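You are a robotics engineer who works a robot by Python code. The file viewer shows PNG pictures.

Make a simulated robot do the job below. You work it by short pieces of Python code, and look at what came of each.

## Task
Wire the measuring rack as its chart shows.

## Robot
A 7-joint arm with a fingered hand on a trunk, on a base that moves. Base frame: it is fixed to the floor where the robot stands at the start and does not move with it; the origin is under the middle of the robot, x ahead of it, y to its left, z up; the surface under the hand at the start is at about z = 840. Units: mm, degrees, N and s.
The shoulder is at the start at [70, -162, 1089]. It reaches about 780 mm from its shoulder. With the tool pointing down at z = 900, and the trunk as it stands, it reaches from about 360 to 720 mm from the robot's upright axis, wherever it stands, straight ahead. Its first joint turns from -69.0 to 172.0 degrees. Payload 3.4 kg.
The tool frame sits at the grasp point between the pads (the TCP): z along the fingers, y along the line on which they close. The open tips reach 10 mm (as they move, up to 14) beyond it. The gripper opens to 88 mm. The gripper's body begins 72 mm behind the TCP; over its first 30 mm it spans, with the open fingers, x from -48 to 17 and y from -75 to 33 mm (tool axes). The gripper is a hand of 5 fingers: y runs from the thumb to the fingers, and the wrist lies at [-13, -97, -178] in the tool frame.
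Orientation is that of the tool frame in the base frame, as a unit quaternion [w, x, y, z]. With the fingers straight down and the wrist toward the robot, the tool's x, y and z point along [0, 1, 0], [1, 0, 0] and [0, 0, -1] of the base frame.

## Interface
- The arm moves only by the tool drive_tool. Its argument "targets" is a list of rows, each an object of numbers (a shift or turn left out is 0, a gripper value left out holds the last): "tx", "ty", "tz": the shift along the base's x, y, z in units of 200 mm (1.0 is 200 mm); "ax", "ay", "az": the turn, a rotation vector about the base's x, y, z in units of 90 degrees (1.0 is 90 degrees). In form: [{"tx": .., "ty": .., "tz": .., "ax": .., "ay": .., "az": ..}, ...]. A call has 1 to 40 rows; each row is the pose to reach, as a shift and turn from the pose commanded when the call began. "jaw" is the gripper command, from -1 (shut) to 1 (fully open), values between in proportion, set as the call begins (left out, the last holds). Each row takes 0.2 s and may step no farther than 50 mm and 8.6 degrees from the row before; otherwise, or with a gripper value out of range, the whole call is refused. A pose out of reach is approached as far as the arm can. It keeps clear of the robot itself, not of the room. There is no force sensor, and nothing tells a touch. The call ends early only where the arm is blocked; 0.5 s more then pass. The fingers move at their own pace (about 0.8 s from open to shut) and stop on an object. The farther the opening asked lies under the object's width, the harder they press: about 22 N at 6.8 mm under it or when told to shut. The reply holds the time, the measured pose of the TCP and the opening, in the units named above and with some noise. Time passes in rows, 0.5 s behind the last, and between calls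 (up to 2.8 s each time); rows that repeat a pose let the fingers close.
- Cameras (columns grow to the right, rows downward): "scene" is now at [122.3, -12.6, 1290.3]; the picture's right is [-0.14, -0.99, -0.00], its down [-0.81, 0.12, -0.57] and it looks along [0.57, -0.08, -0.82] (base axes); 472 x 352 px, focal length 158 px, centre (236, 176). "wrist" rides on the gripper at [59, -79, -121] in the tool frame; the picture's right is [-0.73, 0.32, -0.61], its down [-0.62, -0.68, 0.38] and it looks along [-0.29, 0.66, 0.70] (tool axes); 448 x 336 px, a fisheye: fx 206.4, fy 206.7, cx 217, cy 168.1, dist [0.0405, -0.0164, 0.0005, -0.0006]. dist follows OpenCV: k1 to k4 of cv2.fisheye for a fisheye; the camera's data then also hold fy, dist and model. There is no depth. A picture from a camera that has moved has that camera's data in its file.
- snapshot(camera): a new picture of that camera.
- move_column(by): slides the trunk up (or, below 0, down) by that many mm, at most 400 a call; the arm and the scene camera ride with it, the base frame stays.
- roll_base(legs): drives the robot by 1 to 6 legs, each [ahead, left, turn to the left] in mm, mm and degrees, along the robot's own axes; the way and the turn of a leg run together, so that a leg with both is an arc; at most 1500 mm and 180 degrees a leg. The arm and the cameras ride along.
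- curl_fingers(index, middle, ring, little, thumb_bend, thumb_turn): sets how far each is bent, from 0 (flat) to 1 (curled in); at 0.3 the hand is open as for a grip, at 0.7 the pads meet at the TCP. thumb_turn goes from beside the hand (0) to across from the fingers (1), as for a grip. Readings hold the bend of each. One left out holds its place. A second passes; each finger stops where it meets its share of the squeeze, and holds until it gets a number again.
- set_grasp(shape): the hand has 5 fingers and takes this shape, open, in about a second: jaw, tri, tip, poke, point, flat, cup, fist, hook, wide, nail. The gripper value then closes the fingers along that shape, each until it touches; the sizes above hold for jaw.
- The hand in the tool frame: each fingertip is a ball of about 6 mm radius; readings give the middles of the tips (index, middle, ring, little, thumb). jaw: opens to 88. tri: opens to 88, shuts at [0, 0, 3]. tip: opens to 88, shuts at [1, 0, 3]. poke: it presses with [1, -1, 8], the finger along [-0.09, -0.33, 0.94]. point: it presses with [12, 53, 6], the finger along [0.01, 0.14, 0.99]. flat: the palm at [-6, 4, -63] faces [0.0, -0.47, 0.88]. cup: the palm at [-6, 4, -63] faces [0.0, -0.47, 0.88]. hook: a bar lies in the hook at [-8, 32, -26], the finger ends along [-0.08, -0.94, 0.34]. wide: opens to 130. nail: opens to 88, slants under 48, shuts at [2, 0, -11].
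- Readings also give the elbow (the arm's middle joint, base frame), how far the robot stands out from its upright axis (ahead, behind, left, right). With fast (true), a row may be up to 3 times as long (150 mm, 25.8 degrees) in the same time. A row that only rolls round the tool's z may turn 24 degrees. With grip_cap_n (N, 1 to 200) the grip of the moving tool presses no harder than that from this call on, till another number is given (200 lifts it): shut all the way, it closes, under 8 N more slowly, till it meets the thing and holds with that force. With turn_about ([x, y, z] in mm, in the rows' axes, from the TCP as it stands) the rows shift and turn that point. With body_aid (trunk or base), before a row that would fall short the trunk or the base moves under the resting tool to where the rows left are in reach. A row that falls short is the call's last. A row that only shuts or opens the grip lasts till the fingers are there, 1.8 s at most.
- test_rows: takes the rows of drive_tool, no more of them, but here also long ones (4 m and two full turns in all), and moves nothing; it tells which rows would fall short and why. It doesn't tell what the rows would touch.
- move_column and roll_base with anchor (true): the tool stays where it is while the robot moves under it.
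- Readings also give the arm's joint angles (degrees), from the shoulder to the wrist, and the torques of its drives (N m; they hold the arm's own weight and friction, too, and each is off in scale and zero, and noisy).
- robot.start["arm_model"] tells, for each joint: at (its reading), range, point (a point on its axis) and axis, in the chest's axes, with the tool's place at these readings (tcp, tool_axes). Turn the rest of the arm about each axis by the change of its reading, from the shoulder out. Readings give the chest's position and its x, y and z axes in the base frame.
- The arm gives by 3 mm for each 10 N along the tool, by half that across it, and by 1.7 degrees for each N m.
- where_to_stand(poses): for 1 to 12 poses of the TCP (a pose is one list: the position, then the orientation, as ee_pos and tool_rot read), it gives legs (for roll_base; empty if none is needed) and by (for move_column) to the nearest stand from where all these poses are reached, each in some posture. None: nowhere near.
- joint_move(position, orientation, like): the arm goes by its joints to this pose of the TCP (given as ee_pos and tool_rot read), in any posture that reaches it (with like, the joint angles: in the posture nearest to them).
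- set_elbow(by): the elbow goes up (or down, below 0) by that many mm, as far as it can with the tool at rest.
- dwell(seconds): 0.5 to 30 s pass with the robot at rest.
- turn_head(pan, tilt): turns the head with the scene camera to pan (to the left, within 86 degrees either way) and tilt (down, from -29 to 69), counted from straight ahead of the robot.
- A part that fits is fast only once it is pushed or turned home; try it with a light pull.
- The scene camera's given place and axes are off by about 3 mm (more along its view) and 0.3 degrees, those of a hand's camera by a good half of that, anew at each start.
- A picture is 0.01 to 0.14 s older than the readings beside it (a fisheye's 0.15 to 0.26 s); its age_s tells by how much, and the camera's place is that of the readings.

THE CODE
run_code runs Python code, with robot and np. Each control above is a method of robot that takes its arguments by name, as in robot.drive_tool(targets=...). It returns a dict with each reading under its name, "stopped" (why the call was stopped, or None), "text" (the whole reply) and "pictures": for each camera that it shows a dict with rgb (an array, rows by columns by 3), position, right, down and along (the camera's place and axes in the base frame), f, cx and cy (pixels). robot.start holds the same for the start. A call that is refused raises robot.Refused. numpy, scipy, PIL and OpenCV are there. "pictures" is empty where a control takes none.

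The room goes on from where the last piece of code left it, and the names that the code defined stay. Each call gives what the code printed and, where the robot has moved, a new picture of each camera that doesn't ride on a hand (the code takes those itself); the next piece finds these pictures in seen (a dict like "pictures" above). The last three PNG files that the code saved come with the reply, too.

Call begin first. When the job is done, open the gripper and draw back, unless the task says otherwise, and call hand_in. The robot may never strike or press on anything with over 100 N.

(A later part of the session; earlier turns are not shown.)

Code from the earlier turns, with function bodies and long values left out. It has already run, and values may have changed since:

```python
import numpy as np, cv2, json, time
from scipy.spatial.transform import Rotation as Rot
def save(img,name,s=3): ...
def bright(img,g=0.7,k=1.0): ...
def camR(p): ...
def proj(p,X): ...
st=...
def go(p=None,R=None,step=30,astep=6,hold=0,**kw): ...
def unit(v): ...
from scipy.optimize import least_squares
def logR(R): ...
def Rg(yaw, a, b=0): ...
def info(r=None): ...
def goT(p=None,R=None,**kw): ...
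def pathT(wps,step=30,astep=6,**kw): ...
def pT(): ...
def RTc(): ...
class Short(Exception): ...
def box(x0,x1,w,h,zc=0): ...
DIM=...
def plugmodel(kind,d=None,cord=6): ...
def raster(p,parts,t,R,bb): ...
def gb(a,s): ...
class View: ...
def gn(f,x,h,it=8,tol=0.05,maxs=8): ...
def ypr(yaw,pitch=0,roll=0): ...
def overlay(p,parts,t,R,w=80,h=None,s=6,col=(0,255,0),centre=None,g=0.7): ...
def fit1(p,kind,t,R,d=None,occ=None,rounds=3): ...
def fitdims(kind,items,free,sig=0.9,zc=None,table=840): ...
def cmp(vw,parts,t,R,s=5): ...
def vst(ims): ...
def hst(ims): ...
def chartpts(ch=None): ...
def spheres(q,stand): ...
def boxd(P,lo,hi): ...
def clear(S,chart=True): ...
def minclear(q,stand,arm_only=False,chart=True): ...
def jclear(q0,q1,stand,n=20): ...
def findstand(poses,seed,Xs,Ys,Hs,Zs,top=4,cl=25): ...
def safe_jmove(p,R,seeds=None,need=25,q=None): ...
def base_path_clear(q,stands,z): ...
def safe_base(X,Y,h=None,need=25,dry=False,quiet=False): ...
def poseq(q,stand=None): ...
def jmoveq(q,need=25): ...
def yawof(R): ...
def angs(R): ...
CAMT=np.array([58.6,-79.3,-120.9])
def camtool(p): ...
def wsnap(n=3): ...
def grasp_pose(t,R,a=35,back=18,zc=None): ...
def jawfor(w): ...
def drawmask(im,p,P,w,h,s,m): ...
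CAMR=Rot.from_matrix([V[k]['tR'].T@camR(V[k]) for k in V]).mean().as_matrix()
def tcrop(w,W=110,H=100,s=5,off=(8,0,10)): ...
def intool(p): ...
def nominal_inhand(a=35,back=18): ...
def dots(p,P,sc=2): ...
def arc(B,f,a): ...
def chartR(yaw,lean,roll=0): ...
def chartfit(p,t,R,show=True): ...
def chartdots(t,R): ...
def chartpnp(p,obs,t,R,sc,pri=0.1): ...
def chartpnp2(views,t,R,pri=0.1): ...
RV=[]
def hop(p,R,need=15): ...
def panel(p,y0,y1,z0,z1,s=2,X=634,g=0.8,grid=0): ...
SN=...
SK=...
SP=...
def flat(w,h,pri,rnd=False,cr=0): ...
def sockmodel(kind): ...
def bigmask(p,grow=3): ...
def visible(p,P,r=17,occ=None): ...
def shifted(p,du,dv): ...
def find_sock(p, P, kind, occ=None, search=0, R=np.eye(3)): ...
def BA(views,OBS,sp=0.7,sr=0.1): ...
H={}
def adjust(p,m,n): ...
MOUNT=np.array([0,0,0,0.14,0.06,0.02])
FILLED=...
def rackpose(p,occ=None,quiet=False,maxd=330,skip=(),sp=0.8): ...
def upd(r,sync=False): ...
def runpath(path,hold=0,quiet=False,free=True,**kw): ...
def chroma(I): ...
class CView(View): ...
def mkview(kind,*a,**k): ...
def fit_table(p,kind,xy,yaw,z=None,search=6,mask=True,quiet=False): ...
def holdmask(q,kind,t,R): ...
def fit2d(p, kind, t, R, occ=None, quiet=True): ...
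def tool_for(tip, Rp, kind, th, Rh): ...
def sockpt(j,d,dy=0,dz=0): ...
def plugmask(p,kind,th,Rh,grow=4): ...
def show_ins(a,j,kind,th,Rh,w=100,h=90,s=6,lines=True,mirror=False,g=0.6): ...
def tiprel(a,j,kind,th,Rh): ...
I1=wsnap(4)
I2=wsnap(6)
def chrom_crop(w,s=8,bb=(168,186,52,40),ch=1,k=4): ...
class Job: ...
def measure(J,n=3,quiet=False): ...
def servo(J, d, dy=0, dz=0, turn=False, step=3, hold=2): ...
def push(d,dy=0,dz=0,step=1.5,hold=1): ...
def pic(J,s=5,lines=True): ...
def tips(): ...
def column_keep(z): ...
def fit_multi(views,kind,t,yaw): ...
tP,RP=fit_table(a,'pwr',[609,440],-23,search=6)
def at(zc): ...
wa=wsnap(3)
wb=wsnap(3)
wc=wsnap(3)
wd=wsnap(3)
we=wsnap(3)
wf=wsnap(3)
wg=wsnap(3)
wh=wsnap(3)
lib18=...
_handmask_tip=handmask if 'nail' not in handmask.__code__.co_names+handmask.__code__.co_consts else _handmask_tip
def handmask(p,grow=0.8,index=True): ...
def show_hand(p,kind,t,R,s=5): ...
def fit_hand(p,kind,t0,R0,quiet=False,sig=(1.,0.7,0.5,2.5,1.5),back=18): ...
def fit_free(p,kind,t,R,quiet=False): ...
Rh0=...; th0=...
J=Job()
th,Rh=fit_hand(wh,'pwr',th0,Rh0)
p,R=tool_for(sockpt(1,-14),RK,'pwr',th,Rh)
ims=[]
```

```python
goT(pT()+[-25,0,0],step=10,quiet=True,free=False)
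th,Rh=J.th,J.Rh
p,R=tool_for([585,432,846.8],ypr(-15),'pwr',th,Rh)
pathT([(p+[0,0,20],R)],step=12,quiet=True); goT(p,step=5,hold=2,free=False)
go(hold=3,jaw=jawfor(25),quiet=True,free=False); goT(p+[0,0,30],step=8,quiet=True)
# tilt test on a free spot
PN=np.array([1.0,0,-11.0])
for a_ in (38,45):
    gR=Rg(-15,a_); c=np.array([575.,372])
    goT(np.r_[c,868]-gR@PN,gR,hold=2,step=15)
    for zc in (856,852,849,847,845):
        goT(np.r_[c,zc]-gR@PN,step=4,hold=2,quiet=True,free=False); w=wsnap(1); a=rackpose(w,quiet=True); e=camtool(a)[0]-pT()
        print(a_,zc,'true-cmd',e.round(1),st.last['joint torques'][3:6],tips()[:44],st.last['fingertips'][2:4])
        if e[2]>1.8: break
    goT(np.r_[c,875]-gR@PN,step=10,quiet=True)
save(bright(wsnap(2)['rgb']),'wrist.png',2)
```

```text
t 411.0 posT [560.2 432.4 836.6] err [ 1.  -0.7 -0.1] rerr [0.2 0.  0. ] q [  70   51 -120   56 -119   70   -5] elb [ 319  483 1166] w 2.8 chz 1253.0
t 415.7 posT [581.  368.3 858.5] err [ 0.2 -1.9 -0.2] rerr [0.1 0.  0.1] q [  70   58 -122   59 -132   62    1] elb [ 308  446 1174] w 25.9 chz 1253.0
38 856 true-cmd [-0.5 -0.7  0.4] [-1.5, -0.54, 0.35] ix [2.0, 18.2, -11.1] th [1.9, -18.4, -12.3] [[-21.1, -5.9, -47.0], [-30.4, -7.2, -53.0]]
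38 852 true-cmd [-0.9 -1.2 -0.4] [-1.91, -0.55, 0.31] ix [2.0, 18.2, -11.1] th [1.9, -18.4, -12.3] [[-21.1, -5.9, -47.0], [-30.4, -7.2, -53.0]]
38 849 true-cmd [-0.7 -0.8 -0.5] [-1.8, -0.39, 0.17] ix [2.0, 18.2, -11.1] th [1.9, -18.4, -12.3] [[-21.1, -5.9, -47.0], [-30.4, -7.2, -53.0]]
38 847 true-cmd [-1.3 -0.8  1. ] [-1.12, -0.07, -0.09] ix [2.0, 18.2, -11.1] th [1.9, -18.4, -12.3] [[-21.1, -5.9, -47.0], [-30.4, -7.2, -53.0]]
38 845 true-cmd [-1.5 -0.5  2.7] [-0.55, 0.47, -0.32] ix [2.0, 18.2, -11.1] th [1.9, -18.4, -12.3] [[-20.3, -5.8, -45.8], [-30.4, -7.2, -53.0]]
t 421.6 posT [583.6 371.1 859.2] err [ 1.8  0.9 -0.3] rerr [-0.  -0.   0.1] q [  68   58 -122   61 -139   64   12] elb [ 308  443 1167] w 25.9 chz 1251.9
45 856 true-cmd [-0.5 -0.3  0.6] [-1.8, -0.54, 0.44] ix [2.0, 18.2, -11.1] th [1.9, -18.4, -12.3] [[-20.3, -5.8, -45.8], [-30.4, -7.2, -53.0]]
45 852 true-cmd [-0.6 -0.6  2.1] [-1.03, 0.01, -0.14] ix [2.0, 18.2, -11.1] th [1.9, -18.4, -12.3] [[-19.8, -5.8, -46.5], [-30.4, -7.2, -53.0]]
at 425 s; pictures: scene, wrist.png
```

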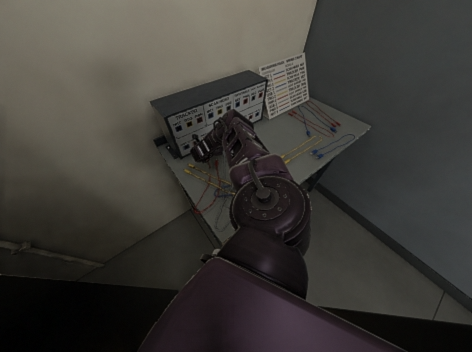

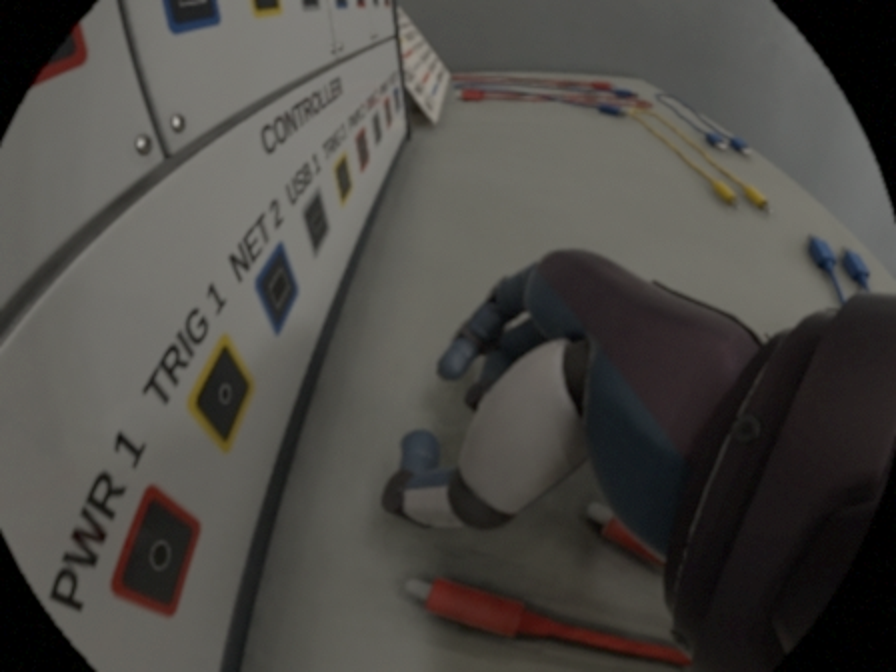

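```python
lib19='''
def flat(w,h,pri,rnd=False,cr=0):
    if rnd: a=np.arange(20)*np.pi/10; v=np.c_[0*a,w/2*np.cos(a),h/2*np.sin(a)]
    else:
        cr=max(cr,0.01)
        c=np.array([[0,sy*(w/2-cr)+cr*np.cos(a),sz*(h/2-cr)+cr*np.sin(a)] for k,(sy,sz) in enumerate(((1,1),(-1,1),(-1,-1),(1,-1))) for a in k*np.pi/2+np.linspace(0,np.pi/2,4 if cr>0.1 else 1)])
        v=[]
        for a,b in zip(c,np.roll(c,-1,0)):
            n=int(np.ceil(np.linalg.norm(b-a)/4)); v+=[a+(b-a)*k/n for k in range(n)]
        v=np.array(v)
    return dict(v=v,F=[list(range(len(v)))],N=np.array([[-1.,0,0]]),B=np.ones((1,1)),x0=0,x1=0,kind='box',pri=pri)
HOLE=dict(net=(13,9.2),usb=(13.2,5.7),trig=(4.5,4.5),pwr=(6.5,6.5))
if 'FR' not in globals(): FR=[28.2,26.2,22,20,2.5,1.6]
_SM={}
def sockmodel(kind,fr=None,hole=None):
    if fr is None and kind in _SM: return _SM[kind]
    f=FR if fr is None else fr; w,h=HOLE[kind] if hole is None else hole; r=kind in('trig','pwr')
    m=[flat(f[0],f[1],4,cr=f[4]),flat(f[2],f[3],3),flat(w+f[5],h+f[5],2,r),flat(w,h,1,r)]
    if fr is None: _SM[kind]=m
    return m
def visfrac(p,P,occ,r=15):
    uv=proj(p,np.array([P+[0,a,b] for a in np.linspace(-r,r,7) for b in np.linspace(-r,r,7)]))
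    ok=(uv[:,0]>1)&(uv[:,0]<446)&(uv[:,1]>1)&(uv[:,1]<334); ok[ok]=~occ[uv[ok,1].astype(int),uv[ok,0].astype(int)]
    return ok.mean()
def fit_sock(p,j,occ,search=2.0):
    # offset of socket j across the line of sight (mm), with its information matrix
    parts=sockmodel(SK[j]); v=unit(SP[j]-p['position']); e1=unit(np.cross(v,[0,0,1.])); E=np.array([e1,np.cross(v,e1)]).T
    s=np.linalg.norm(SP[j]-p['position'])/206; x=np.zeros(2); ns=search/s
    if ns>1.2:
        vw=View(p,parts,SP[j],RK,margin=int(min(ns,6))+2,occ=occ,sig=1.3); vw.G=vw.G[...,:3]
        x=np.array(min(((vw.res(parts,SP[j]+E@[a,b],RK)**2).sum(),a,b) for a in np.linspace(-search,search,5)*0.7 for b in np.linspace(-search,search,5)*0.7)[1:])
    for k in range(2):
        vw=View(p,parts,SP[j]+E@x,RK,margin=3,occ=occ,sig=1.05); vw.G=vw.G[...,:3]
        if k: vw.reweight(parts,SP[j]+E@x,RK,k=8)
        x,r,H=gn(lambda x:vw.res(parts,SP[j]+E@x,RK).ravel(),x,[.35*s,.35*s],it=5)
    e=vw.reweight(parts,SP[j]+E@x,RK); C=np.linalg.inv(H+1e-6*np.eye(2))*e*e*25+np.eye(2)*(0.06*s)**2+np.eye(2)*0.06**2
    return unit(SP[j]+E@x-p['position'])@camR(p),camR(p).T@E,np.linalg.cholesky(np.linalg.inv(C)).T,e,x
def sockobs(q,occ,maxd=300,skip=(),nmax=7,search=2.0):
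    c=[]
    for j in range(20):
        d=SP[j]-q['position']; n=np.linalg.norm(d)
        if j in FILLED or j in skip or n>maxd or d[0]/n<0.15 or n<28: continue
        f=visfrac(q,SP[j],occ)
        if f>0.45: c.append((n/f,j))
    ob=[]
    for _,j in sorted(c)[:nmax]:
        try: d,E,L,e,x=fit_sock(q,j,occ,search)
        except Exception as ex: continue
        if e<9 and np.linalg.norm(x)<search*2.2+1: ob.append((j,d,E,L))
    return ob
def obres(a,ob,S=None):
    S=SP if S is None else S; C=camR(a); out=[np.zeros(0)]
    for j,d,E,L in ob:
        c=(S[j]-a['position'])@C; out.append(L@(E.T@(c-d*np.linalg.norm(c))))
    return np.concatenate(out)
def cordmask(p):
    # coloured cords and plugs near filled sockets
    m=np.zeros((336,448),np.uint8)
    for j in FILLED:
        for k in np.linspace(3,45,8):
            P=SP[j]-RK[:,0]*k; uv=proj(p,P)
            if abs(uv).max()<2000: cv2.circle(m,(int(uv[0]),int(uv[1])),int(206*(11 if k<33 else 6)/np.linalg.norm(P-p['position'])+2),1,-1)
    return m>0
def rackpose(p,occ=None,quiet=False,skip=(),prior=None,nmax=7):
    occ=bigmask(p) if occ is None else occ
    ee=p['tp']+p['tR']@CAMT-p['position']; n0=np.r_[ee/2,np.degrees(logR(p['tR']@CAMR@camR(p).T))/2]; sp=0.55
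    if prior is not None: n0[:3]=(n0[:3]+(p['cp']+prior+p['cR']@CAMT-p['position']))/2; sp=0.45
    q=adjust(p,MOUNT,n0); ob=sockobs(q,occ|cordmask(q),skip=skip,nmax=nmax)
    s=least_squares(lambda n:np.r_[obres(adjust(p,MOUNT,n),ob),(n-n0)/[sp,sp,sp,.1,.1,.1]],n0,loss='soft_l1',f_scale=1.5); a=adjust(p,MOUNT,s.x)
    sd=np.sqrt(np.diag(np.linalg.inv(s.jac.T@s.jac)))[:3]
    if not quiet: print('rackpose',[o[0] for o in ob],(s.x-n0).round(2),'sd',sd.round(2),'chi',np.sqrt((s.fun[:-6]**2).mean()).round(2) if ob else None)
    a['ob']=ob; a['off']=p['position']+s.x[:3]-(p['cp']+p['cR']@CAMT); return a
'''
open('lib19.py','w').write(lib19); exec(lib19)
t0=time.time()
wl=wsnap(3)
# frame sizes from near views
for p,j in ((I2,11),(I2,12),(wl,1),(I1,11)):
    a=rackpose(p,bigmask(p,8),quiet=True); occ=bigmask(a,8); vw=View(a,sockmodel(SK[j]),SP[j],RK,margin=4,occ=occ,sig=1.05); vw.G=vw.G[...,:3]
    x,r,Hs=gn(lambda x:vw.res(sockmodel(SK[j],np.array(FR)+np.r_[x[2:7],0],np.array(HOLE[SK[j]])+x[7]),SP[j]+[0,x[0],x[1]],RK).ravel(),np.zeros(8),[.2]*8)
    print(SN[j],x[:2].round(2),(np.array(FR[:5])+x[2:7]).round(2),HOLE[SK[j]][0]+x[7])
print(time.time()-t0)
```

```text
TR TRIG [-0.05  0.04] [29.68 27.8  23.58 21.65  3.04] 4.185182865173736
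TR PWR [-0.06  0.02] [28.99 27.58 23.02 21.05  2.72] 6.153042485776254
PWR 1 [ 0.24 -0.07] [30.36 27.75 24.12 21.39  3.03] 6.3570386987743
TR TRIG [-0.11 -0.13] [29.73 27.82 23.62 21.63  3.14] 4.2220682777458745
8.661694288253784
at 425 s; pictures: none, as the robot has not moved
```

```python
FR[:]=[29.7,27.7,23.6,21.5,3.0,1.6]; _SM.clear(); HOLE.update(trig=(4.2,4.2),pwr=(6.25,6.25),net=(12.7,8.9),usb=(12.9,5.4))
t0=time.time()
views=[(p,bigmask(p)) for p in RV+list(H.values())+[wl,wa,wh]]+[(p,bigmask(p,10)) for p in (I1,I2)]
ALL=[]
for p,occ in views:
    a=rackpose(p,occ,quiet=True,nmax=12); ALL.append((p,sockobs(a,occ,maxd=330,nmax=12,search=0.7)))
print(time.time()-t0,[len(o) for p,o in ALL])
GRP=np.array([0]*10+[1]*3+[2]*3+[3]*2+[4]*2); IDX=np.array(list(range(10))+[0,1,2,0,1,2,0,1,0,1])
def BA2(ALL):
    nv=len(ALL); x0=np.r_[638.57,6.39,497.5,504.75,334.5,167.2,56.45,901.15,1015.75,54,MOUNT,np.zeros(6*nv)]
    def un(x):
        Y=x[2:7][GRP]-x[9]*IDX; return np.c_[x[0]+x[1]*(Y-250)/1000,Y,np.where(GRP==0,x[7],x[8])],x[10:16],x[16:].reshape(nv,6)
    def f(x):
        S,m,n=un(x); r=[]
        for (p,ob),k in zip(ALL,n):
            ee=np.r_[p['tp']+p['tR']@CAMT-p['position'],np.degrees(logR(p['tR']@CAMR@camR(p).T))]
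            r+=[obres(adjust(p,m,k),ob,S),(k-ee/2)/[.5,.5,.5,.09,.09,.09]]
        return np.r_[np.concatenate(r),m/[1.3,1.3,2.,.18,.18,.18]]
    s=least_squares(f,x0,loss='soft_l1',f_scale=1.5,max_nfev=12); sd=np.sqrt(np.diag(np.linalg.inv(s.jac.T@s.jac)))
    print(s.x[:10].round(2),'\nmount',s.x[10:16].round(2),'+-',sd[10:16].round(2),'chi',np.sqrt((s.fun**2).mean())); return un(s.x)
S,m,n=BA2(ALL); print((S-SP)[[0,9,10,13,16,18]].round(2)); print(time.time()-t0)
```

```text
17.960773944854736 [7, 4, 10, 11, 12, 10, 11, 12, 10, 9, 7, 6, 5, 4, 4, 5, 6, 6, 2, 2, 10, 11]
[ 638.76    6.09  497.5   504.43  334.59  167.14   56.52  900.95 1015.71   53.96] 
mount [-0.2  -0.14 -0.31  0.04  0.15  0.08] +- [0.56 0.86 0.68 0.04 0.05 0.03] chi 1.2629136623079258
[[ 0.12  0.   -0.2 ]
 [ 0.27  0.33 -0.2 ]
 [ 0.12 -0.32 -0.04]
 [ 0.17  0.09 -0.04]
 [ 0.22 -0.06 -0.04]
 [ 0.25  0.07 -0.04]]
22.59403657913208
at 425 s; pictures: none, as the robot has not moved
```

```python
SP=S.copy(); MOUNT=m.copy()
lib20='''
SP=np.array(%s); MOUNT=np.array(%s)
FR=[29.7,27.7,23.6,21.5,3.0,1.6]; _SM.clear(); HOLE.update(trig=(4.2,4.2),pwr=(6.25,6.25),net=(12.7,8.9),usb=(12.9,5.4))
DIM['pwr']=[30,12.4,12.4,9.2,5.5,5.5]; DIM['usb']=[29.6,16,11,9.6,12,4.5]
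'''%(SP.round(2).tolist(),MOUNT.round(3).tolist())+'''
GR=dict(nail=dict(P=np.array([1.5,-0.5,-11.]),a=34,zc=846.3,back=20),tip=dict(P=np.array([0.5,-0.5,3.]),a=40,zc=849.2,back=18))
def tips(): f=st.last['fingertips']; return 'ix %s th %s d %.1f w %.1f'%(f[0],f[4],np.linalg.norm(np.array(f[0])-f[4]),st.last['grip_width'])
def column_keep(z):
    r=robot.move_column(by=float(z-st.last['chest position'][2]),anchor=True); upd(r)
    if np.linalg.norm(st.mp-st.p)>4: upd(r,True)
    info()
def shape(sh,w):
    if st.last['shape']!=sh: upd(robot.set_grasp(shape=sh))
    go(hold=2,jaw=jawfor(w),quiet=True,free=False)
def gpose(t,R,sh,a=None,back=None,zc=None):
    g=GR[sh]; Rt=Rg(yawof(R),g['a'] if a is None else a); c=t+R@np.array([-(back or g['back']),0,0.]); c[2]=zc or g['zc']
    return c-Rt@g['P'],Rt
def hoverpose(xy,yaw,sh,a=None,h=26):
    R=ypr(yaw); p,Rt=gpose(np.array([xy[0],xy[1],846.]),R,sh,a); return p+R@np.array([-14,-9,h]),Rt
def look(J,search=6,n=3,z=None):
    w=wsnap(n); a=rackpose(w,quiet=True,prior=J.off); J.off=a['off'] if J.off is None else (a['off']+J.off)/2
    J.t,J.R=fit_table(a,J.kind,J.t,yawof(J.R),search=search,z=z); J.a=a
    return overlay(a,plugmodel(J.kind),J.t,J.R,100,84,4)
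def newjob(j,xy,yaw,sh=None):
    J=Job(); J.j=j; J.kind=SK[j]; J.sh=sh or ('nail' if J.kind in('trig','pwr') else 'tip'); J.t=np.array([xy[0],xy[1],846.]); J.R=ypr(yaw); J.off=None; J.log=[]; J.ang_a=None; J.back=GR[J.sh]['back']; J.zc=None; J.z=None
    return J
def grab(J,cap=12,lift=25,gap=11):
    ims=[]
    p,R=gpose(J.t,J.R,J.sh,J.ang_a,J.back,J.zc)
    goT(p-J.off+[0,0,16],R,step=12,hold=1,quiet=True,free=False,jaw=jawfor(DIM[J.kind][1]+gap))
    goT(p-J.off+[0,0,2],step=5,hold=2,quiet=True,free=False)
    look(J,search=3,z=J.z); p,R=gpose(J.t,J.R,J.sh,J.ang_a,J.back,J.zc); e=J.a['off']; o=np.r_[e[:2],(e[2]+J.off[2])/2]
    goT(p-o,R,step=3,astep=3,hold=2,quiet=True,free=False); print('off',o.round(1),tips())
    go(hold=3,jaw=-1,grip_cap_n=4,quiet=True,free=False); go(hold=2,jaw=-1,grip_cap_n=cap,quiet=True,free=False); print('shut',tips())
    w=wsnap(4); a=rackpose(w,quiet=True,prior=J.off); t,R=fit_table(a,J.kind,J.t,yawof(J.R),search=3,z=J.z); tt,Rt=camtool(a)
    J.th0,J.Rh0=Rt.T@(t-tt),Rt.T@R; J.th,J.Rh=J.th0,J.Rh0; J.w0=w; c=J.Rh0.T@((w['tips'][0]+w['tips'][4])/2-J.th0); J.back=-c[0]
    print('pinch in plug',c.round(1),'true-cmd',a['off'].round(1)); ims.append(show_hand(w,J.kind,J.th0,J.Rh0))
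    goT(pT()+[0,0,lift],step=6,hold=2,quiet=True,free=False); w=wsnap(3); print('lift',tips())
    J.th,J.Rh=fit_hand(w,J.kind,J.th0,J.Rh0,back=J.back); ims.append(show_hand(w,J.kind,J.th,J.Rh))
    return ims
def measure(J,n=3,quiet=True):
    I=wsnap(n); J.th,J.Rh=fit_hand(I,J.kind,J.th0,J.Rh0,quiet=True,back=J.back); x2=st.x2
    a=rackpose(I,bigmask(I)|plugmask(I,J.kind,J.th,J.Rh,3),quiet=quiet,prior=J.off); J.a=a; J.off=a['off'] if J.off is None else (a['off']*2+J.off)/3
    J.rel,J.ang=tiprel(a,J.j,J.kind,J.th,J.Rh); J.x2=x2; J.log.append((a,J.th.copy(),J.Rh.copy(),pT(),RTc(),x2))
    print('  tip',J.rel.round(1),'ang',J.ang.round(1),'2d',x2.round(1),'off',a['off'].round(1),'n',len(a['ob']),'w',st.last['grip_width'],'tq',np.round(st.last['joint torques'][:6],1))
    return J.rel
'''
open('lib20.py','w').write(lib20); exec(lib20)
J=newjob(1,[576,434],-15)
p,R=hoverpose(J.t,-15,'nail'); goT(p+[0,0,10],R,hold=2,step=15)
ims=[look(J,search=9)]
ims+=grab(J)
save(hst(ims),'fit.png',1)
```

```text
t 426.1 posT [546.  432.9 871.8] err [ 0.5  0.5 -0.5] rerr [-0.1 -0.   0.2] q [  76   59 -122   76 -131   76    6] elb [ 308  443 1195] w 25.9 chz 1253.1
fit pwr [575.1 431.  846.2] -18.9 rms 4.5
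fit pwr [575.1 429.7 846.2] -18.7 rms 8.1
off [-0.3 -1.  -0.5] ix [2.0, 18.2, -11.1] th [2.3, -18.5, -12.0] d 36.7 w 24.6
shut ix [4.3, 4.8, -9.7] th [1.3, -13.8, -11.2] d 18.9 w 3.6
fit pwr [576.6 434.9 846.2] -14.8 rms 8.8
pinch in plug [-19.    0.9   0.7] true-cmd [ 0.2 -0.1 -0.5]
lift ix [4.3, 4.8, -9.7] th [1.3, -13.8, -11.2] d 18.9 w 3.6
inhand 2d [0.11 0.24 1.23] -> dx [ 0.1  0.  -0.   1.  -0.6] tip [26.17 -5.42  5.46] yaw,a [ 3.6 32.8]
at 433 s; pictures: scene, fit.png
```

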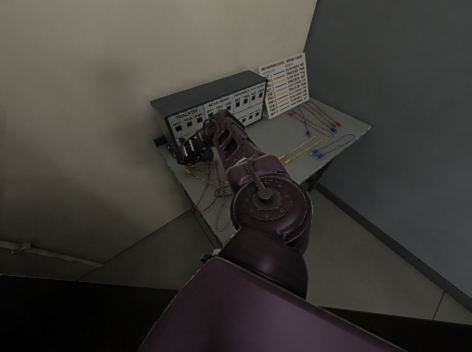

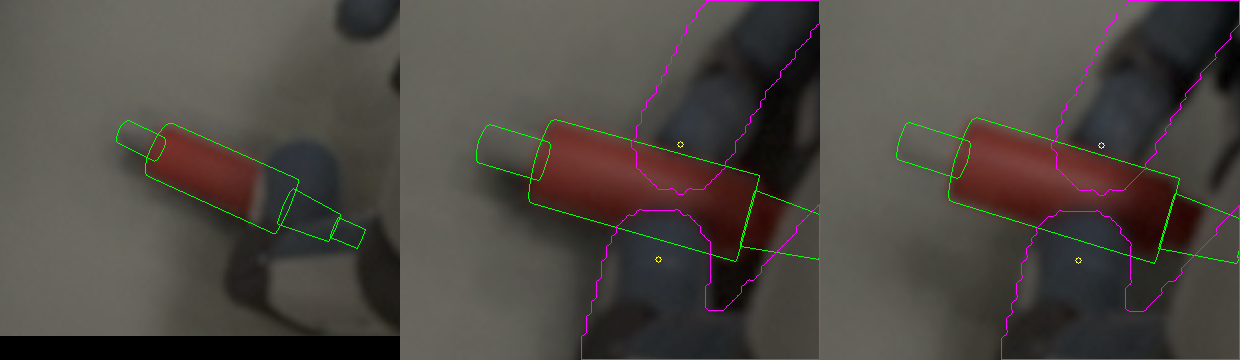

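```python
GR['nail']['P']=np.array([2.5,-3.5,-11.])
p,R=tool_for(sockpt(1,-14),RK,J.kind,J.th,J.Rh)
pathT([(p-[10,0,0],R),(p,R)],step=12,astep=4,hold=3); J.off=None
ims=[]
measure(J); servo(J,-7,turn=True); measure(J); servo(J,-3.5); measure(J); ims.append(pic(J))
for k in range(3):
    push(1.7); measure(J); ims.append(pic(J))
    if abs(J.x2[:2]-J.log[2][5][:2]).max()>1.2: break
save(hst(ims),'fit.png',1)
```

```text
t 435.0 posT [600.8 439.8 890.5] err [ 0.1 -0.2 -0.7] rerr [-0.1 -0.1 -0. ] q [  78   58 -121   67 -132   67   -9] elb [ 317  451 1201] w 3.6 chz 1253.2
  tip [-14.6  -1.2   0.5] ang [-0.3  0.1 -0.1] 2d [0.4 0.3 1.3] off [-0.8 -0.9  0.1] n 7 w 3.6 tq [ 8.9  2.   2.  -1.  -0.7  0.3]
  tip [-6.4 -0.7  0.4] ang [-0.9  1.8 -0.1] 2d [0.8 0.7 3.5] off [-0.9 -1.  -0.5] n 7 w 2.8 tq [ 9.3  1.6  2.  -0.9 -0.6  0.3]
  tip [-3.9  0.3  0.3] ang [-1.   2.  -0.1] 2d [0.8 0.7 3.7] off [-1.3 -0.6 -0.3] n 7 w 2.8 tq [ 9.3  1.3  1.9 -1.3 -0.7  0.3]
  tip [-2.3  0.5  0.1] ang [-1.   1.9 -0.1] 2d [0.6 0.6 3.5] off [-1.2 -0.5 -0.4] n 7 w 2.8 tq [ 9.6  1.7  1.6 -1.4 -0.7  0.3]
  tip [-0.2  1.1 -0.1] ang [-1.   1.8 -0.1] 2d [0.5 0.7 3.4] off [-0.7  0.2 -0.6] n 7 w 2.8 tq [ 9.4  2.2  2.  -1.5 -0.8  0.1]
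  tip [-0.3  0.9 -0.4] ang [-0.7  1.2 -0.2] 2d [0.  0.4 2.9] off [-2.1 -0.2 -0.6] n 7 w 2.8 tq [10.5  1.4  2.2 -2.2 -1.3 -0. ]
at 439 s; pictures: scene, fit.png
```

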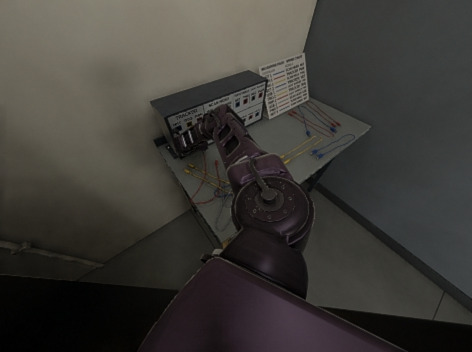

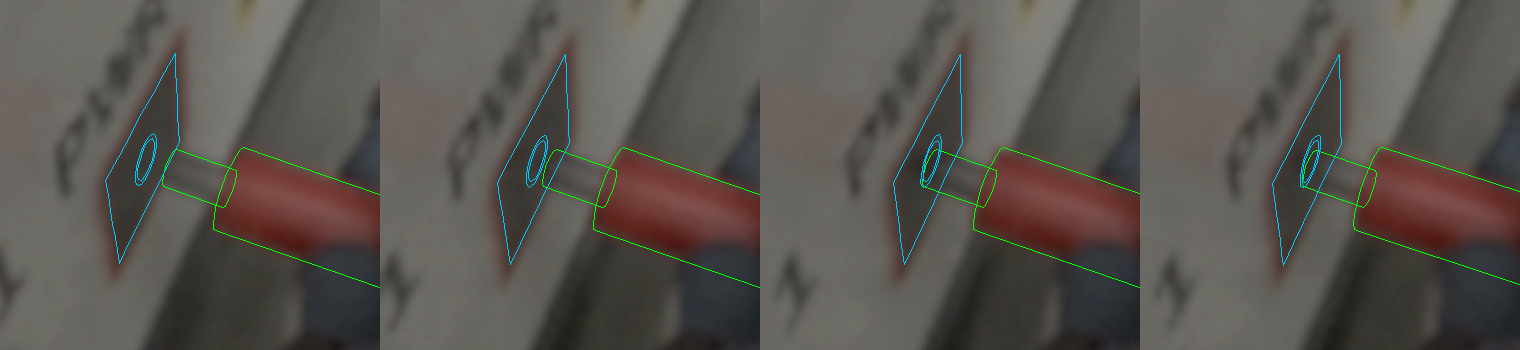

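```python
def peck(J,dy=0,dz=0,tol=0.35,over=1.8):
    for k in range(4):
        servo(J,-1.8,dy,dz); measure(J,2)
        if np.hypot(J.rel[1]-dy,J.rel[2]-dz)<tol and J.rel[0]<-0.8: break
    servo(J,over,dy,dz,step=1.2); measure(J,2)
    return J.rel[0]>0.9
push(-3); measure(J)
ims=[]
for dy,dz in ((0,0),(-0.7,-1.0),(0.7,1.0)):
    ok=peck(J,dy,dz); print('peck',dy,dz,ok); ims.append(pic(J))
    if ok: break
    push(-3.5); measure(J,2)
save(hst(ims+[pic(J,lines=False)]),'fit.png',1)
```

```text
tip [-0.8  0.6 -0.7] ang [-0.8  1.7 -0.1] 2d [0.5 0.7 3.3] off [-0.2 -0.5 -1.1] n 7 w 2.8 tq [ 9.7  2.1  1.6 -1.1 -0.6  0.3]
  tip [-1.5  0.4 -0.4] ang [-0.9  1.8 -0.1] 2d [0.5 0.7 3.4] off [ 0.2 -0.1 -1.5] n 7 w 2.8 tq [ 9.5  1.2  1.7 -1.4 -0.6  0.3]
  tip [-2.3 -0.2  0.5] ang [-0.7  1.5 -0.1] 2d [0.6 0.7 3. ] off [-0.5 -0.2 -1. ] n 7 w 2.8 tq [ 9.9  1.9  1.9 -1.3 -0.7  0.3]
  tip [-2.4 -0.3  0.5] ang [-0.7  1.5 -0.1] 2d [0.5 0.7 3. ] off [-0.9 -0.6 -0.4] n 7 w 2.8 tq [ 9.6  1.7  1.8 -1.  -0.6  0.2]
  tip [-1.8 -0.2 -0.3] ang [-0.5  1.2 -0.1] 2d [0.5 0.6 2.7] off [-1.  -0.8 -0.6] n 7 w 2.8 tq [ 9.8  1.7  2.2 -1.4 -0.7  0.2]
  tip [-0.2 -0.   0.3] ang [-1.   1.5 -0.1] 2d [-0.3  0.6  3.3] off [-2.1 -0.7 -0.3] n 7 w 2.8 tq [10.6  0.8  2.  -1.7 -1.3 -0.2]
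peck 0 0 False
  tip [-0.2  0.7  0.8] ang [-1.   2.1 -0.1] 2d [0.5 0.8 3.7] off [ 0.5 -0.  -0.1] n 7 w 2.7 tq [ 9.6  2.1  2.1 -1.1 -0.6  0.2]
  tip [-2.1 -0.6 -1.2] ang [-1.1  2.1 -0.1] 2d [0.6 0.8 3.7] off [ 0.3  0.  -0.3] n 6 w 2.7 tq [ 9.2  2.2  1.9 -1.5 -0.6  0.3]
  tip [ 0.4 -2.  -1.6] ang [-0.9  1.7 -0.1] 2d [0.4 0.6 3.4] off [-1.1 -1.4 -0.7] n 7 w 2.7 tq [10.4  1.7  2.  -1.5 -0.9  0.2]
peck -0.7 -1.0 False
  tip [-1.7 -1.4 -1.6] ang [-0.9  1.9 -0.1] 2d [0.6 0.7 3.5] off [ 0.2 -0.7 -0.9] n 6 w 2.5 tq [ 9.7  1.7  1.8 -1.4 -0.5  0.2]
  tip [-2.1  1.1  0.8] ang [-0.9  1.8 -0.1] 2d [0.6 0.7 3.5] off [-0.  -0.3 -1.1] n 7 w 2.5 tq [ 9.4  1.7  1.8 -1.8 -0.7  0.3]
  tip [-2.   0.9  0.9] ang [-1.1  2.1 -0.1] 2d [0.6 0.7 3.8] off [-0.2 -0.1 -1.3] n 7 w 2.5 tq [ 9.6  1.7  2.  -1.3 -0.6  0.2]
  tip [-0.2  0.4  1.5] ang [-1.3  2.1 -0.1] 2d [-0.1  0.8  4. ] off [-1.5 -0.3 -0.7] n 7 w 2.6 tq [10.8  1.4  2.  -2.7 -1.4  0. ]
peck 0.7 1.0 False
  tip [-1.3 -2.   4.7] ang [-4.3  7.7  0.2] 2d [ 1.2  2.9 10.1] off [-0.3 -0.6 -0.5] n 7 w 2.7 tq [ 9.8  1.6  1.6 -1.6 -0.5  0.2]
at 452 s; pictures: scene, fit.png
```

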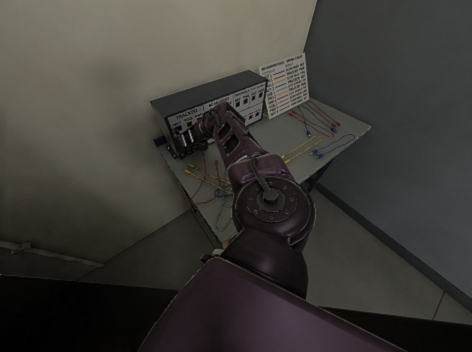

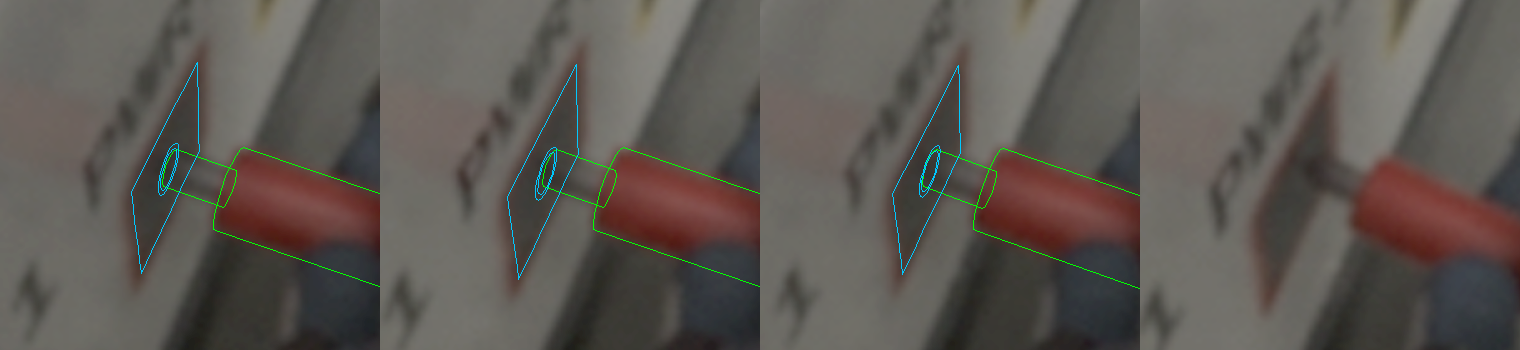

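```python
push(-4,step=2)
J.sig=(1.,0.5,0.5,5,1.0)
def measure(J,n=3,quiet=True):
    I=wsnap(n); J.th,J.Rh=fit_hand(I,J.kind,J.th0,J.Rh0,quiet=True,back=J.back,sig=getattr(J,'sig',(1.,0.5,0.5,4,1.0))); x2=st.x2
    a=rackpose(I,bigmask(I)|plugmask(I,J.kind,J.th,J.Rh,3),quiet=quiet,prior=J.off); J.a=a; J.off=a['off'] if J.off is None else (a['off']*2+J.off)/3
    J.rel,J.ang=tiprel(a,J.j,J.kind,J.th,J.Rh); J.x2=x2; J.log.append((a,J.th.copy(),J.Rh.copy(),pT(),RTc(),x2))
    print('  tip',J.rel.round(1),'ang',J.ang.round(1),'2d',x2.round(1),'off',a['off'].round(1),'n',len(a['ob']),'w',st.last['grip_width'],'tq',np.round(st.last['joint torques'][:6],1))
    return J.rel
for l in J.log[-5:-3]:
    th,Rh=fit_hand(l[0],J.kind,J.th0,J.Rh0,quiet=True,back=J.back,sig=J.sig); print('old',tiprel(l[0],1,J.kind,th,Rh))
l=J.log[-6]; th,Rh=fit_hand(l[0],J.kind,J.th0,J.Rh0,quiet=True,back=J.back,sig=J.sig); print('peck2',tiprel(l[0],1,J.kind,th,Rh))
measure(J); print(tips()); ims=[show_hand(J.a,J.kind,J.th,J.Rh)]
servo(J,-5,-1.3,-1.2,turn=True); measure(J); ims.append(show_hand(J.a,J.kind,J.th,J.Rh)); print(J.a['position'])
save(hst(ims),'fit.png',1)
```

```text
old (array([-1.89, -0.81, -0.58]), array([ 0.38,  4.23, -0.11]))
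old (array([-2.24,  1.71,  1.86]), array([ 0.39,  4.19, -0.13]))
peck2 (array([ 0.2 , -1.41, -0.53]), array([ 0.38,  4.02, -0.09]))
  tip [-5.7  0.1  6. ] ang [ 0.1 11.  -0. ] 2d [1.  2.  7.4] off [-0.  -1.2 -0.6] n 7 w 2.6 tq [ 9.2  1.1  2.  -1.8 -0.6  0.4]
ix [2.7, 4.4, -9.0] th [4.4, -13.7, -12.1] d 18.4 w 2.6
  tip [-5.3 -0.4 -3.1] ang [ 0.3 -3.4  0.3] 2d [0.6 1.5 5.4] off [-0.1 -0.9 -0.5] n 0 w 2.6 tq [10.4  2.2  1.7 -1.3 -0.7  0.2]
[ 622.09  519.5  1022.82]
at 455 s; pictures: scene, fit.png
```

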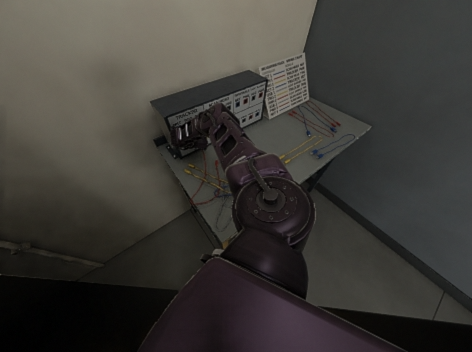

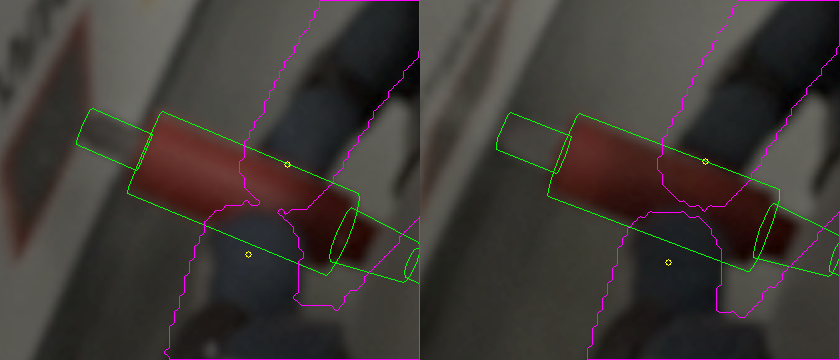

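```python
goT(pT()+[-12,0,0],J.log[2][4],step=6,astep=3,hold=2,free=False)
seq=[]
for k in range(12):
    w=wsnap(1); x=fit2d(w,J.kind,J.th0,J.Rh0)[2]; seq.append(w); print(st.last['t'],x.round(2),tips(),st.last['bend'][0],st.last['bend'][4:]); upd(robot.dwell(seconds=0.8))
save(vst([hst([tcrop(w,70,60,4,(8,0,-3)) for w in seq[i:i+6]]) for i in (0,6)]),'fit.png',1)
```

```text
t 457.0 posT [593.6 439.5 890.4] err [-1.3 -0.8  0.5] rerr [0.  0.1 0.1] q [  79   58 -123   69 -132   66   -8] elb [ 310  452 1203] w 2.6 chz 1252.9
457.0 [0.38 1.38 5.37] ix [2.7, 4.4, -9.0] th [3.2, -14.5, -11.6] d 19.1 w 2.6 0.75 [0.5, 1.0]
457.9 [0.39 1.43 5.37] ix [2.7, 4.4, -9.0] th [3.2, -14.5, -11.6] d 19.1 w 2.6 0.75 [0.5, 1.0]
458.7 [-0.58 -0.79  0.25] ix [3.3, 4.7, -10.5] th [1.2, -14.1, -11.4] d 18.9 w 2.7 0.75 [0.5, 1.0]
459.5 [-0.3  -0.5   0.94] ix [3.3, 4.7, -10.5] th [1.2, -14.1, -11.4] d 18.9 w 2.7 0.75 [0.5, 1.0]
460.3 [-0.38 -0.53  0.97] ix [3.3, 4.7, -10.5] th [1.2, -14.1, -11.4] d 18.9 w 2.7 0.75 [0.5, 1.0]
461.1 [-0.22 -0.66  0.31] ix [3.1, 5.2, -10.5] th [1.2, -14.1, -11.4] d 19.4 w 2.7 0.75 [0.5, 1.0]
461.9 [0.48 1.45 5.69] ix [3.1, 5.2, -10.5] th [2.8, -14.6, -12.1] d 19.9 w 3.0 0.75 [0.5, 1.0]
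462.7 [0.7  1.45 5.41] ix [3.1, 5.2, -10.5] th [2.8, -14.6, -12.1] d 19.9 w 3.0 0.75 [0.5, 1.0]
463.5 [0.58 1.46 5.46] ix [3.1, 5.2, -10.5] th [2.8, -14.6, -12.1] d 19.9 w 3.0 0.75 [0.5, 1.0]
464.3 [0.51 1.42 5.61] ix [3.1, 5.2, -10.5] th [2.8, -14.6, -12.1] d 19.9 w 3.0 0.75 [0.5, 1.0]
465.1 [0.53 1.46 5.67] ix [3.1, 5.2, -10.5] th [2.8, -14.6, -12.1] d 19.9 w 3.0 0.75 [0.5, 1.0]
465.9 [0.7  1.46 5.3 ] ix [3.1, 5.2, -10.5] th [2.8, -14.6, -12.1] d 19.9 w 3.0 0.75 [0.5, 1.0]
at 467 s; pictures: scene, fit.png
```

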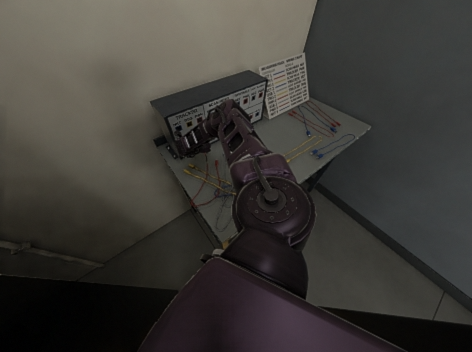

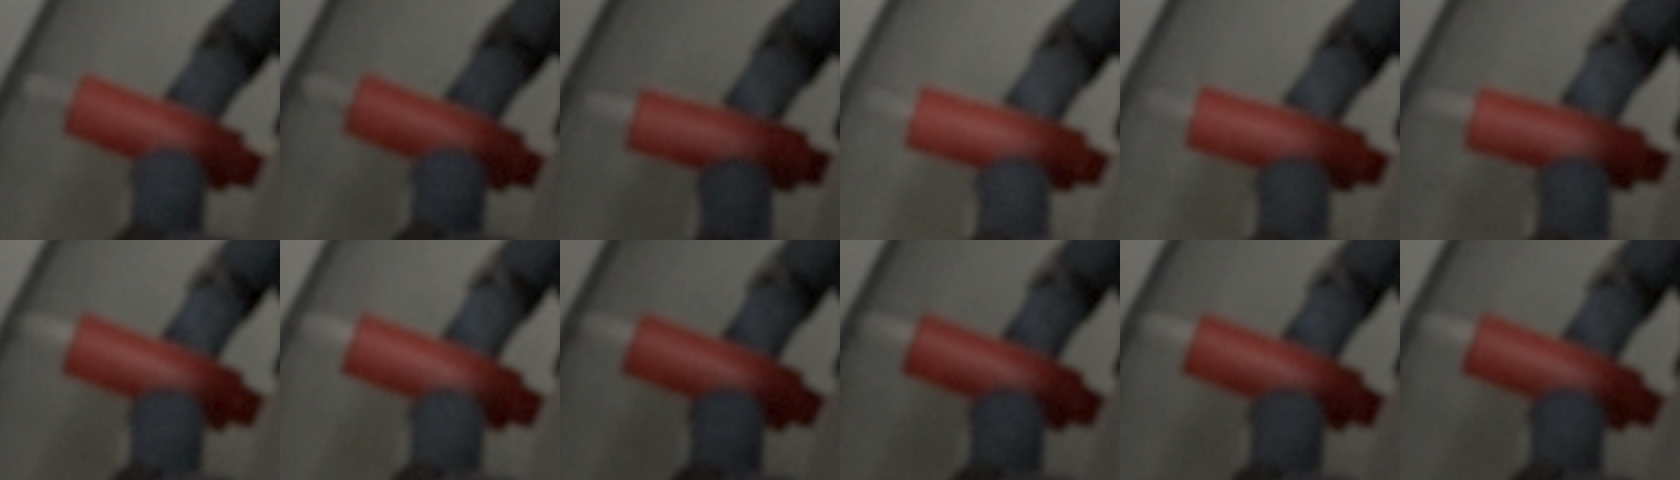

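```python
goT([570,436,846],Rg(-10,34),step=12,hold=1)
def watch(label,n=14,dt=0.8):
    o=[]
    for k in range(n):
        upd(robot.dwell(seconds=dt)); w=wsnap(1); o.append(fit2d(w,J.kind,J.th0,J.Rh0)[2])
    o=np.array(o); print(label,'across',o[:,1].round(1),'turn sd',o[:,2].std().round(1),tips())
go(hold=3,jaw=-1,grip_cap_n=6,quiet=True,free=False); watch('cap6')
go(hold=3,jaw=jawfor(6),grip_cap_n=200,quiet=True,free=False); watch('open6')
go(hold=3,jaw=jawfor(2),grip_cap_n=200,quiet=True,free=False); watch('open2')
go(hold=3,jaw=-1,grip_cap_n=200,quiet=True,free=False); watch('shut')
```

```text
t 468.0 posT [569.6 437.7 846.5] err [-0.3  1.4  0.4] rerr [ 0.  -0.1  0. ] q [  72   54 -122   66 -132   67    2] elb [ 312  465 1177] w 2.7 chz 1252.9
cap6 across [-0.4 -0.3 -0.3 -0.3 -0.3 -0.4 -0.3 -0.3 -0.3 -0.3 -0.3 -0.3 -0.3 -0.3] turn sd 0.1 ix [8.2, 5.5, -8.3] th [2.9, -14.7, -11.1] d 21.1 w 2.8
open6 across [-0.7 -1.3 -1.4 -1.4 -1.4 -1.2 -1.4 -1.7 -1.1 -0.9 -1.2 -0.9 -0.5 -0.9] turn sd 0.5 ix [3.3, 9.7, -10.8] th [2.2, -10.0, -12.1] d 19.8 w 6.8
open2 across [-2.1 -2.1 -1.8 -2.  -2.  -2.1 -2.3 -2.2 -2.1 -1.8 -2.  -1.9 -2.  -2.2] turn sd 0.6 ix [3.3, 7.8, -10.4] th [1.3, -7.1, -12.0] d 15.1 w 3.5
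shut across [-0.5 -0.4 -0.4 -0.5 -0.4 -0.4 -0.6 -0.5 -0.5 -0.4 -0.4 -0.4 -0.2 -0.4] turn sd 0.4 ix [3.6, 3.1, -10.5] th [1.9, -4.2, -11.9] d 7.6 w 0.1
at 519 s; pictures: scene
```

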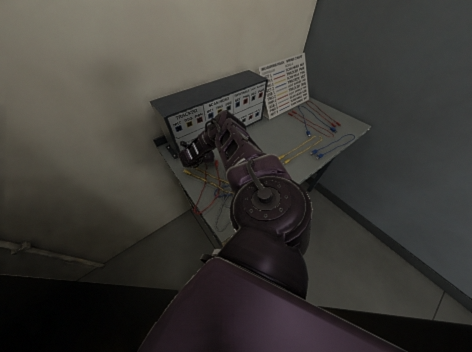

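```python
lib21='''
GR['nail']['P']=np.array([2.5,-3.5,-11.])
SIG=(1.,0.5,0.4,1.0,4.0)
def measure(J,n=2,quiet=False):
    I=wsnap(n); J.th,J.Rh=fit_hand(I,J.kind,J.th0,J.Rh0,quiet=True,back=J.back,sig=getattr(J,'sig',SIG)); x2=st.x2
    a=rackpose(I,bigmask(I)|plugmask(I,J.kind,J.th,J.Rh,3),quiet=True,prior=J.off,nmax=6); J.a=a; J.off=a['off'] if J.off is None else (a['off']*2+J.off)/3
    J.rel,J.ang=tiprel(a,J.j,J.kind,J.th,J.Rh); J.x2=x2; J.log.append((a,J.th.copy(),J.Rh.copy(),pT(),RTc(),x2))
    if not quiet: print('  tip',J.rel.round(1),'ang',J.ang.round(1),'2d',x2.round(1),'off',a['off'].round(1),'n',len(a['ob']),'w',st.last['grip_width'],'tq5',st.last['joint torques'][4])
    f=st.last['fingertips']
    if np.linalg.norm(np.array(f[0])-f[4])<DIM[J.kind][1]+2.5 or f[0][1]<f[4][1]: raise Short('plug lost? '+tips())
    return J.rel
def servo(J,d,dy=0,dz=0,turn=False,step=3,hold=2):
    tt,Rt=camtool(J.a); tl=J.th+J.Rh@[DIM[J.kind][3],0,0]
    dR=(RK@J.Rh.T)@Rt.T if turn else np.eye(3)
    tip_now=tt+Rt@tl; Rn=dR@RTc(); pn=pT()+RTc()@tl+(sockpt(J.j,d,dy,dz)-tip_now)-Rn@tl
    cam=pn+Rn@CAMT
    if cam[2]<1115 and cam[1]<565 and cam[0]+(DIM[J.kind][3]-d)>SP[J.j,0]-22: raise Short('camera too near the panel %s'%cam.round())
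    goT(pn,Rn,step=step,astep=2,hold=hold,quiet=True,free=False)
LOS=np.array([0.52,0.85])
def peck(J,dy=0,dz=0,tol=0.45,over=2.6):
    for k in range(4):
        servo(J,-2.5,dy,dz,hold=1); measure(J,quiet=True)
        if np.hypot(J.rel[1]-dy,J.rel[2]-dz)<tol and J.rel[0]<-1.2: break
    r0=J.rel.copy()
    push(over-J.rel[0],step=1.5,hold=2); print('peck aim',np.round([dy,dz],1),'from',r0.round(1),end=''); measure(J)
    return J.rel[0]>0.9
def seek(J,ds=(0,-1.5,1.5,-3,3),c=(0,0),over=2.6):
    for d in ds:
        dy,dz=np.array(c)+LOS*d
        if peck(J,dy,dz,over=over): return True
        push(-over-3.2,step=3); measure(J,quiet=True)
    return False
def to_socket(J,via=None,d=-14,step=15):
    p,R=tool_for(sockpt(J.j,d),RK,J.kind,J.th,J.Rh)
    pathT((via or [])+[(p-[15,0,0],R),(p,R)],step=step,astep=5,hold=2); J.off=None
    measure(J); servo(J,-6,turn=True); measure(J)
'''
open('lib21.py','w').write(lib21); exec(lib21)
go(hold=3,jaw=jawfor(25),quiet=True,free=False)
t=pT()+RTc()@J.th
J=newjob(1,t[:2],-8)
p,R=hoverpose(J.t,-8,'nail'); pathT([(pT()+[0,0,25],None),(p+[0,0,6],R)],hold=2,step=10)
ims=[look(J,search=12)]
save(hst(ims+[bright(J.a['rgb'])]),'fit.png',1)
```

```text
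t 521.9 posT [555.3 429.4 866.9] err [ 0.5 -0.4 -0.8] rerr [ 0.2 -0.1 -0.1] q [  76   61 -123   76 -136   70    3] elb [ 304  434 1196] w 25.8 chz 1252.6
fit pwr [583.2 432.4 846.2] -27.6 rms 5.8
at 522 s; pictures: scene, fit.png
```

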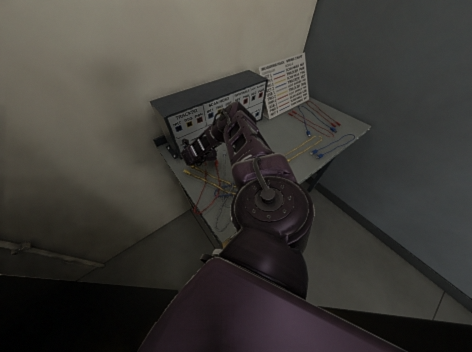

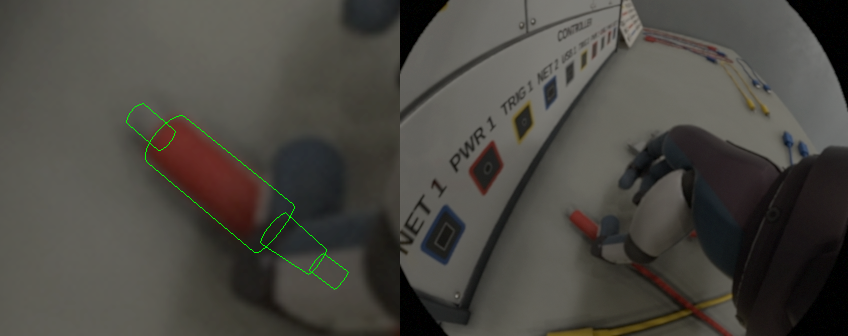

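```python
def hoverpose(xy,yaw,sh,a=None,h=26):
    R=ypr(yaw); p,Rt=gpose(np.array([xy[0],xy[1],846.]),R,sh,a); return p+R@np.array([-24,-10,h]),Rt
p,R=hoverpose(J.t,yawof(J.R),'nail'); goT(p,R,hold=2,step=10,quiet=True); look(J,search=3)
ims=grab(J)
to_socket(J)
ok=seek(J,ds=(-2,-3.7,-0.3))
print('entered',ok); ims+=[pic(J),pic(J,lines=False)]
save(hst(ims),'fit.png',1)
```

```text
fit pwr [583.3 431.9 846.2] -29.0 rms 4.9
fit pwr [582.8 431.  846.2] -30.4 rms 7.3
off [-1.  -1.2 -0.6] ix [2.9, 17.8, -11.0] th [1.6, -18.1, -11.3] d 35.9 w 24.0
shut ix [5.0, 4.7, -8.9] th [2.0, -14.1, -11.4] d 19.2 w 3.2
fit pwr [585.7 433.6 846.2] -18.4 rms 9.1
pinch in plug [-20.    1.5   1.1] true-cmd [-1.  -1.5  0.1]
lift ix [3.9, 5.1, -8.9] th [2.0, -14.1, -11.4] d 19.5 w 2.6
inhand 2d [-0.64  0.95  7.5 ] -> dx [-0.7  0.7 -0.3  6.1 -3.7] tip [27.86 -8.07  4.23] yaw,a [ 8.4 27.8]
t 532.2 posT [598.2 439.2 892.1] err [-0.2 -0.3  0.3] rerr [ 0.1  0.2 -0. ] q [  79   54 -121   60 -123   70  -16] elb [ 324  468 1196] w 2.6 chz 1249.9
  tip [-14.7  -4.3  -3.6] ang [-4.9 -6.  -0.9] 2d [-0.5  1.1  8.2] off [ 0.  -1.7 -1.2] n 4 w 2.6 tq5 -0.67
  tip [-5.6  0.5  1. ] ang [-0.2  0.2  0.2] 2d [-0.4  1.1  8.2] off [ 0.1 -1.5  0.1] n 6 w 2.7 tq5 -0.61
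peck aim [-1.  -1.7] from [-1.9 -1.4 -1.8]  tip [ 1.7 -1.  -1.7] ang [1.  0.1 0.3] 2d [-0.6  0.9  7. ] off [ 0.2 -1.6  0.1] n 6 w 1.8 tq5 -1.04
entered True
at 537 s; pictures: scene, fit.png
```

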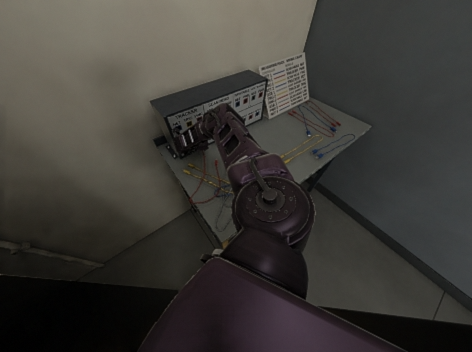

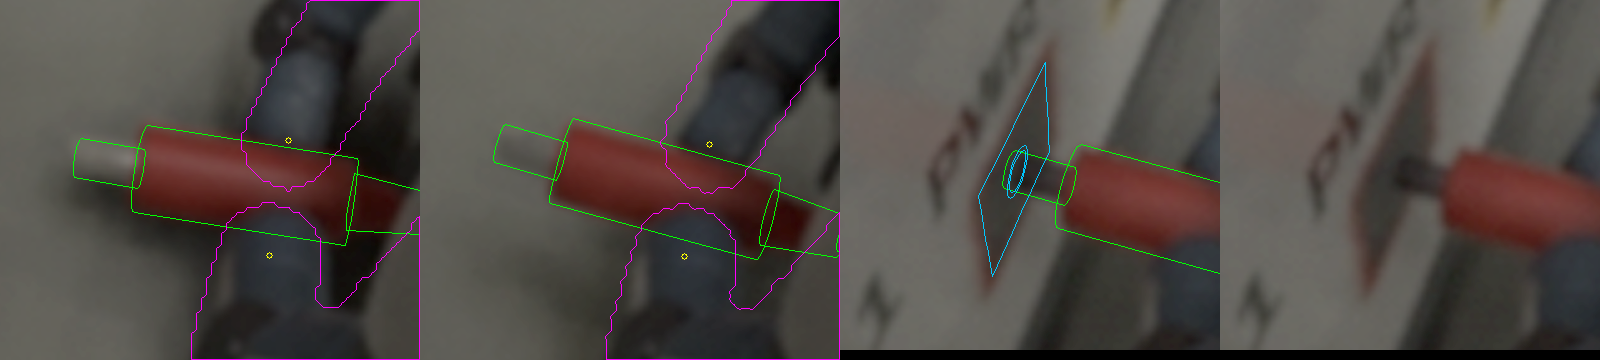

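```python
ims=[]
for k in range(6):
    d0=J.rel[0]; push(2.0,step=1.0); measure(J); ims.append(pic(J,4,lines=False))
    if J.rel[0]-d0<0.6 and J.rel[0]>7: break
print(tips())
save(hst(ims),'fit.png',1)
```

```text
tip [ 2.2 -1.1 -2.2] ang [0.6 0.1 0.3] 2d [-1.   0.7  7.6] off [-1.1 -1.6 -0.3] n 6 w 2.0 tq5 -1.1
  tip [ 3.  -0.7 -1.6] ang [1.7 0.  0.2] 2d [-1.1  0.5  6.5] off [-2.2 -1.7  0.3] n 6 w 2.0 tq5 -1.54
  tip [ 4.1 -0.9 -1.8] ang [ 2.2 -0.   0.2] 2d [-1.6  0.2  6.1] off [-2.5 -2.   0.2] n 6 w 2.0 tq5 -1.76
  tip [ 4.9 -1.3 -2.1] ang [1.5 0.  0.2] 2d [-2.2  0.2  6.7] off [-3.3 -2.1 -0.1] n 6 w 2.3 tq5 -2.16
  tip [ 5.5 -0.9 -1.2] ang [ 3.1 -0.1  0.2] 2d [-2.5 -0.   5.1] off [-4.1 -2.3  0.8] n 6 w 2.4 tq5 -2.5
  tip [ 5.8 -1.3 -1.7] ang [ 2.6 -0.2  0.1] 2d [-4.2 -0.   5.6] off [-4.2 -2.2  0.4] n 6 w 2.6 tq5 -2.58
ix [3.8, 4.2, -10.1] th [-0.6, -13.9, -12.4] d 18.8 w 2.6
at 542 s; pictures: scene, fit.png
```

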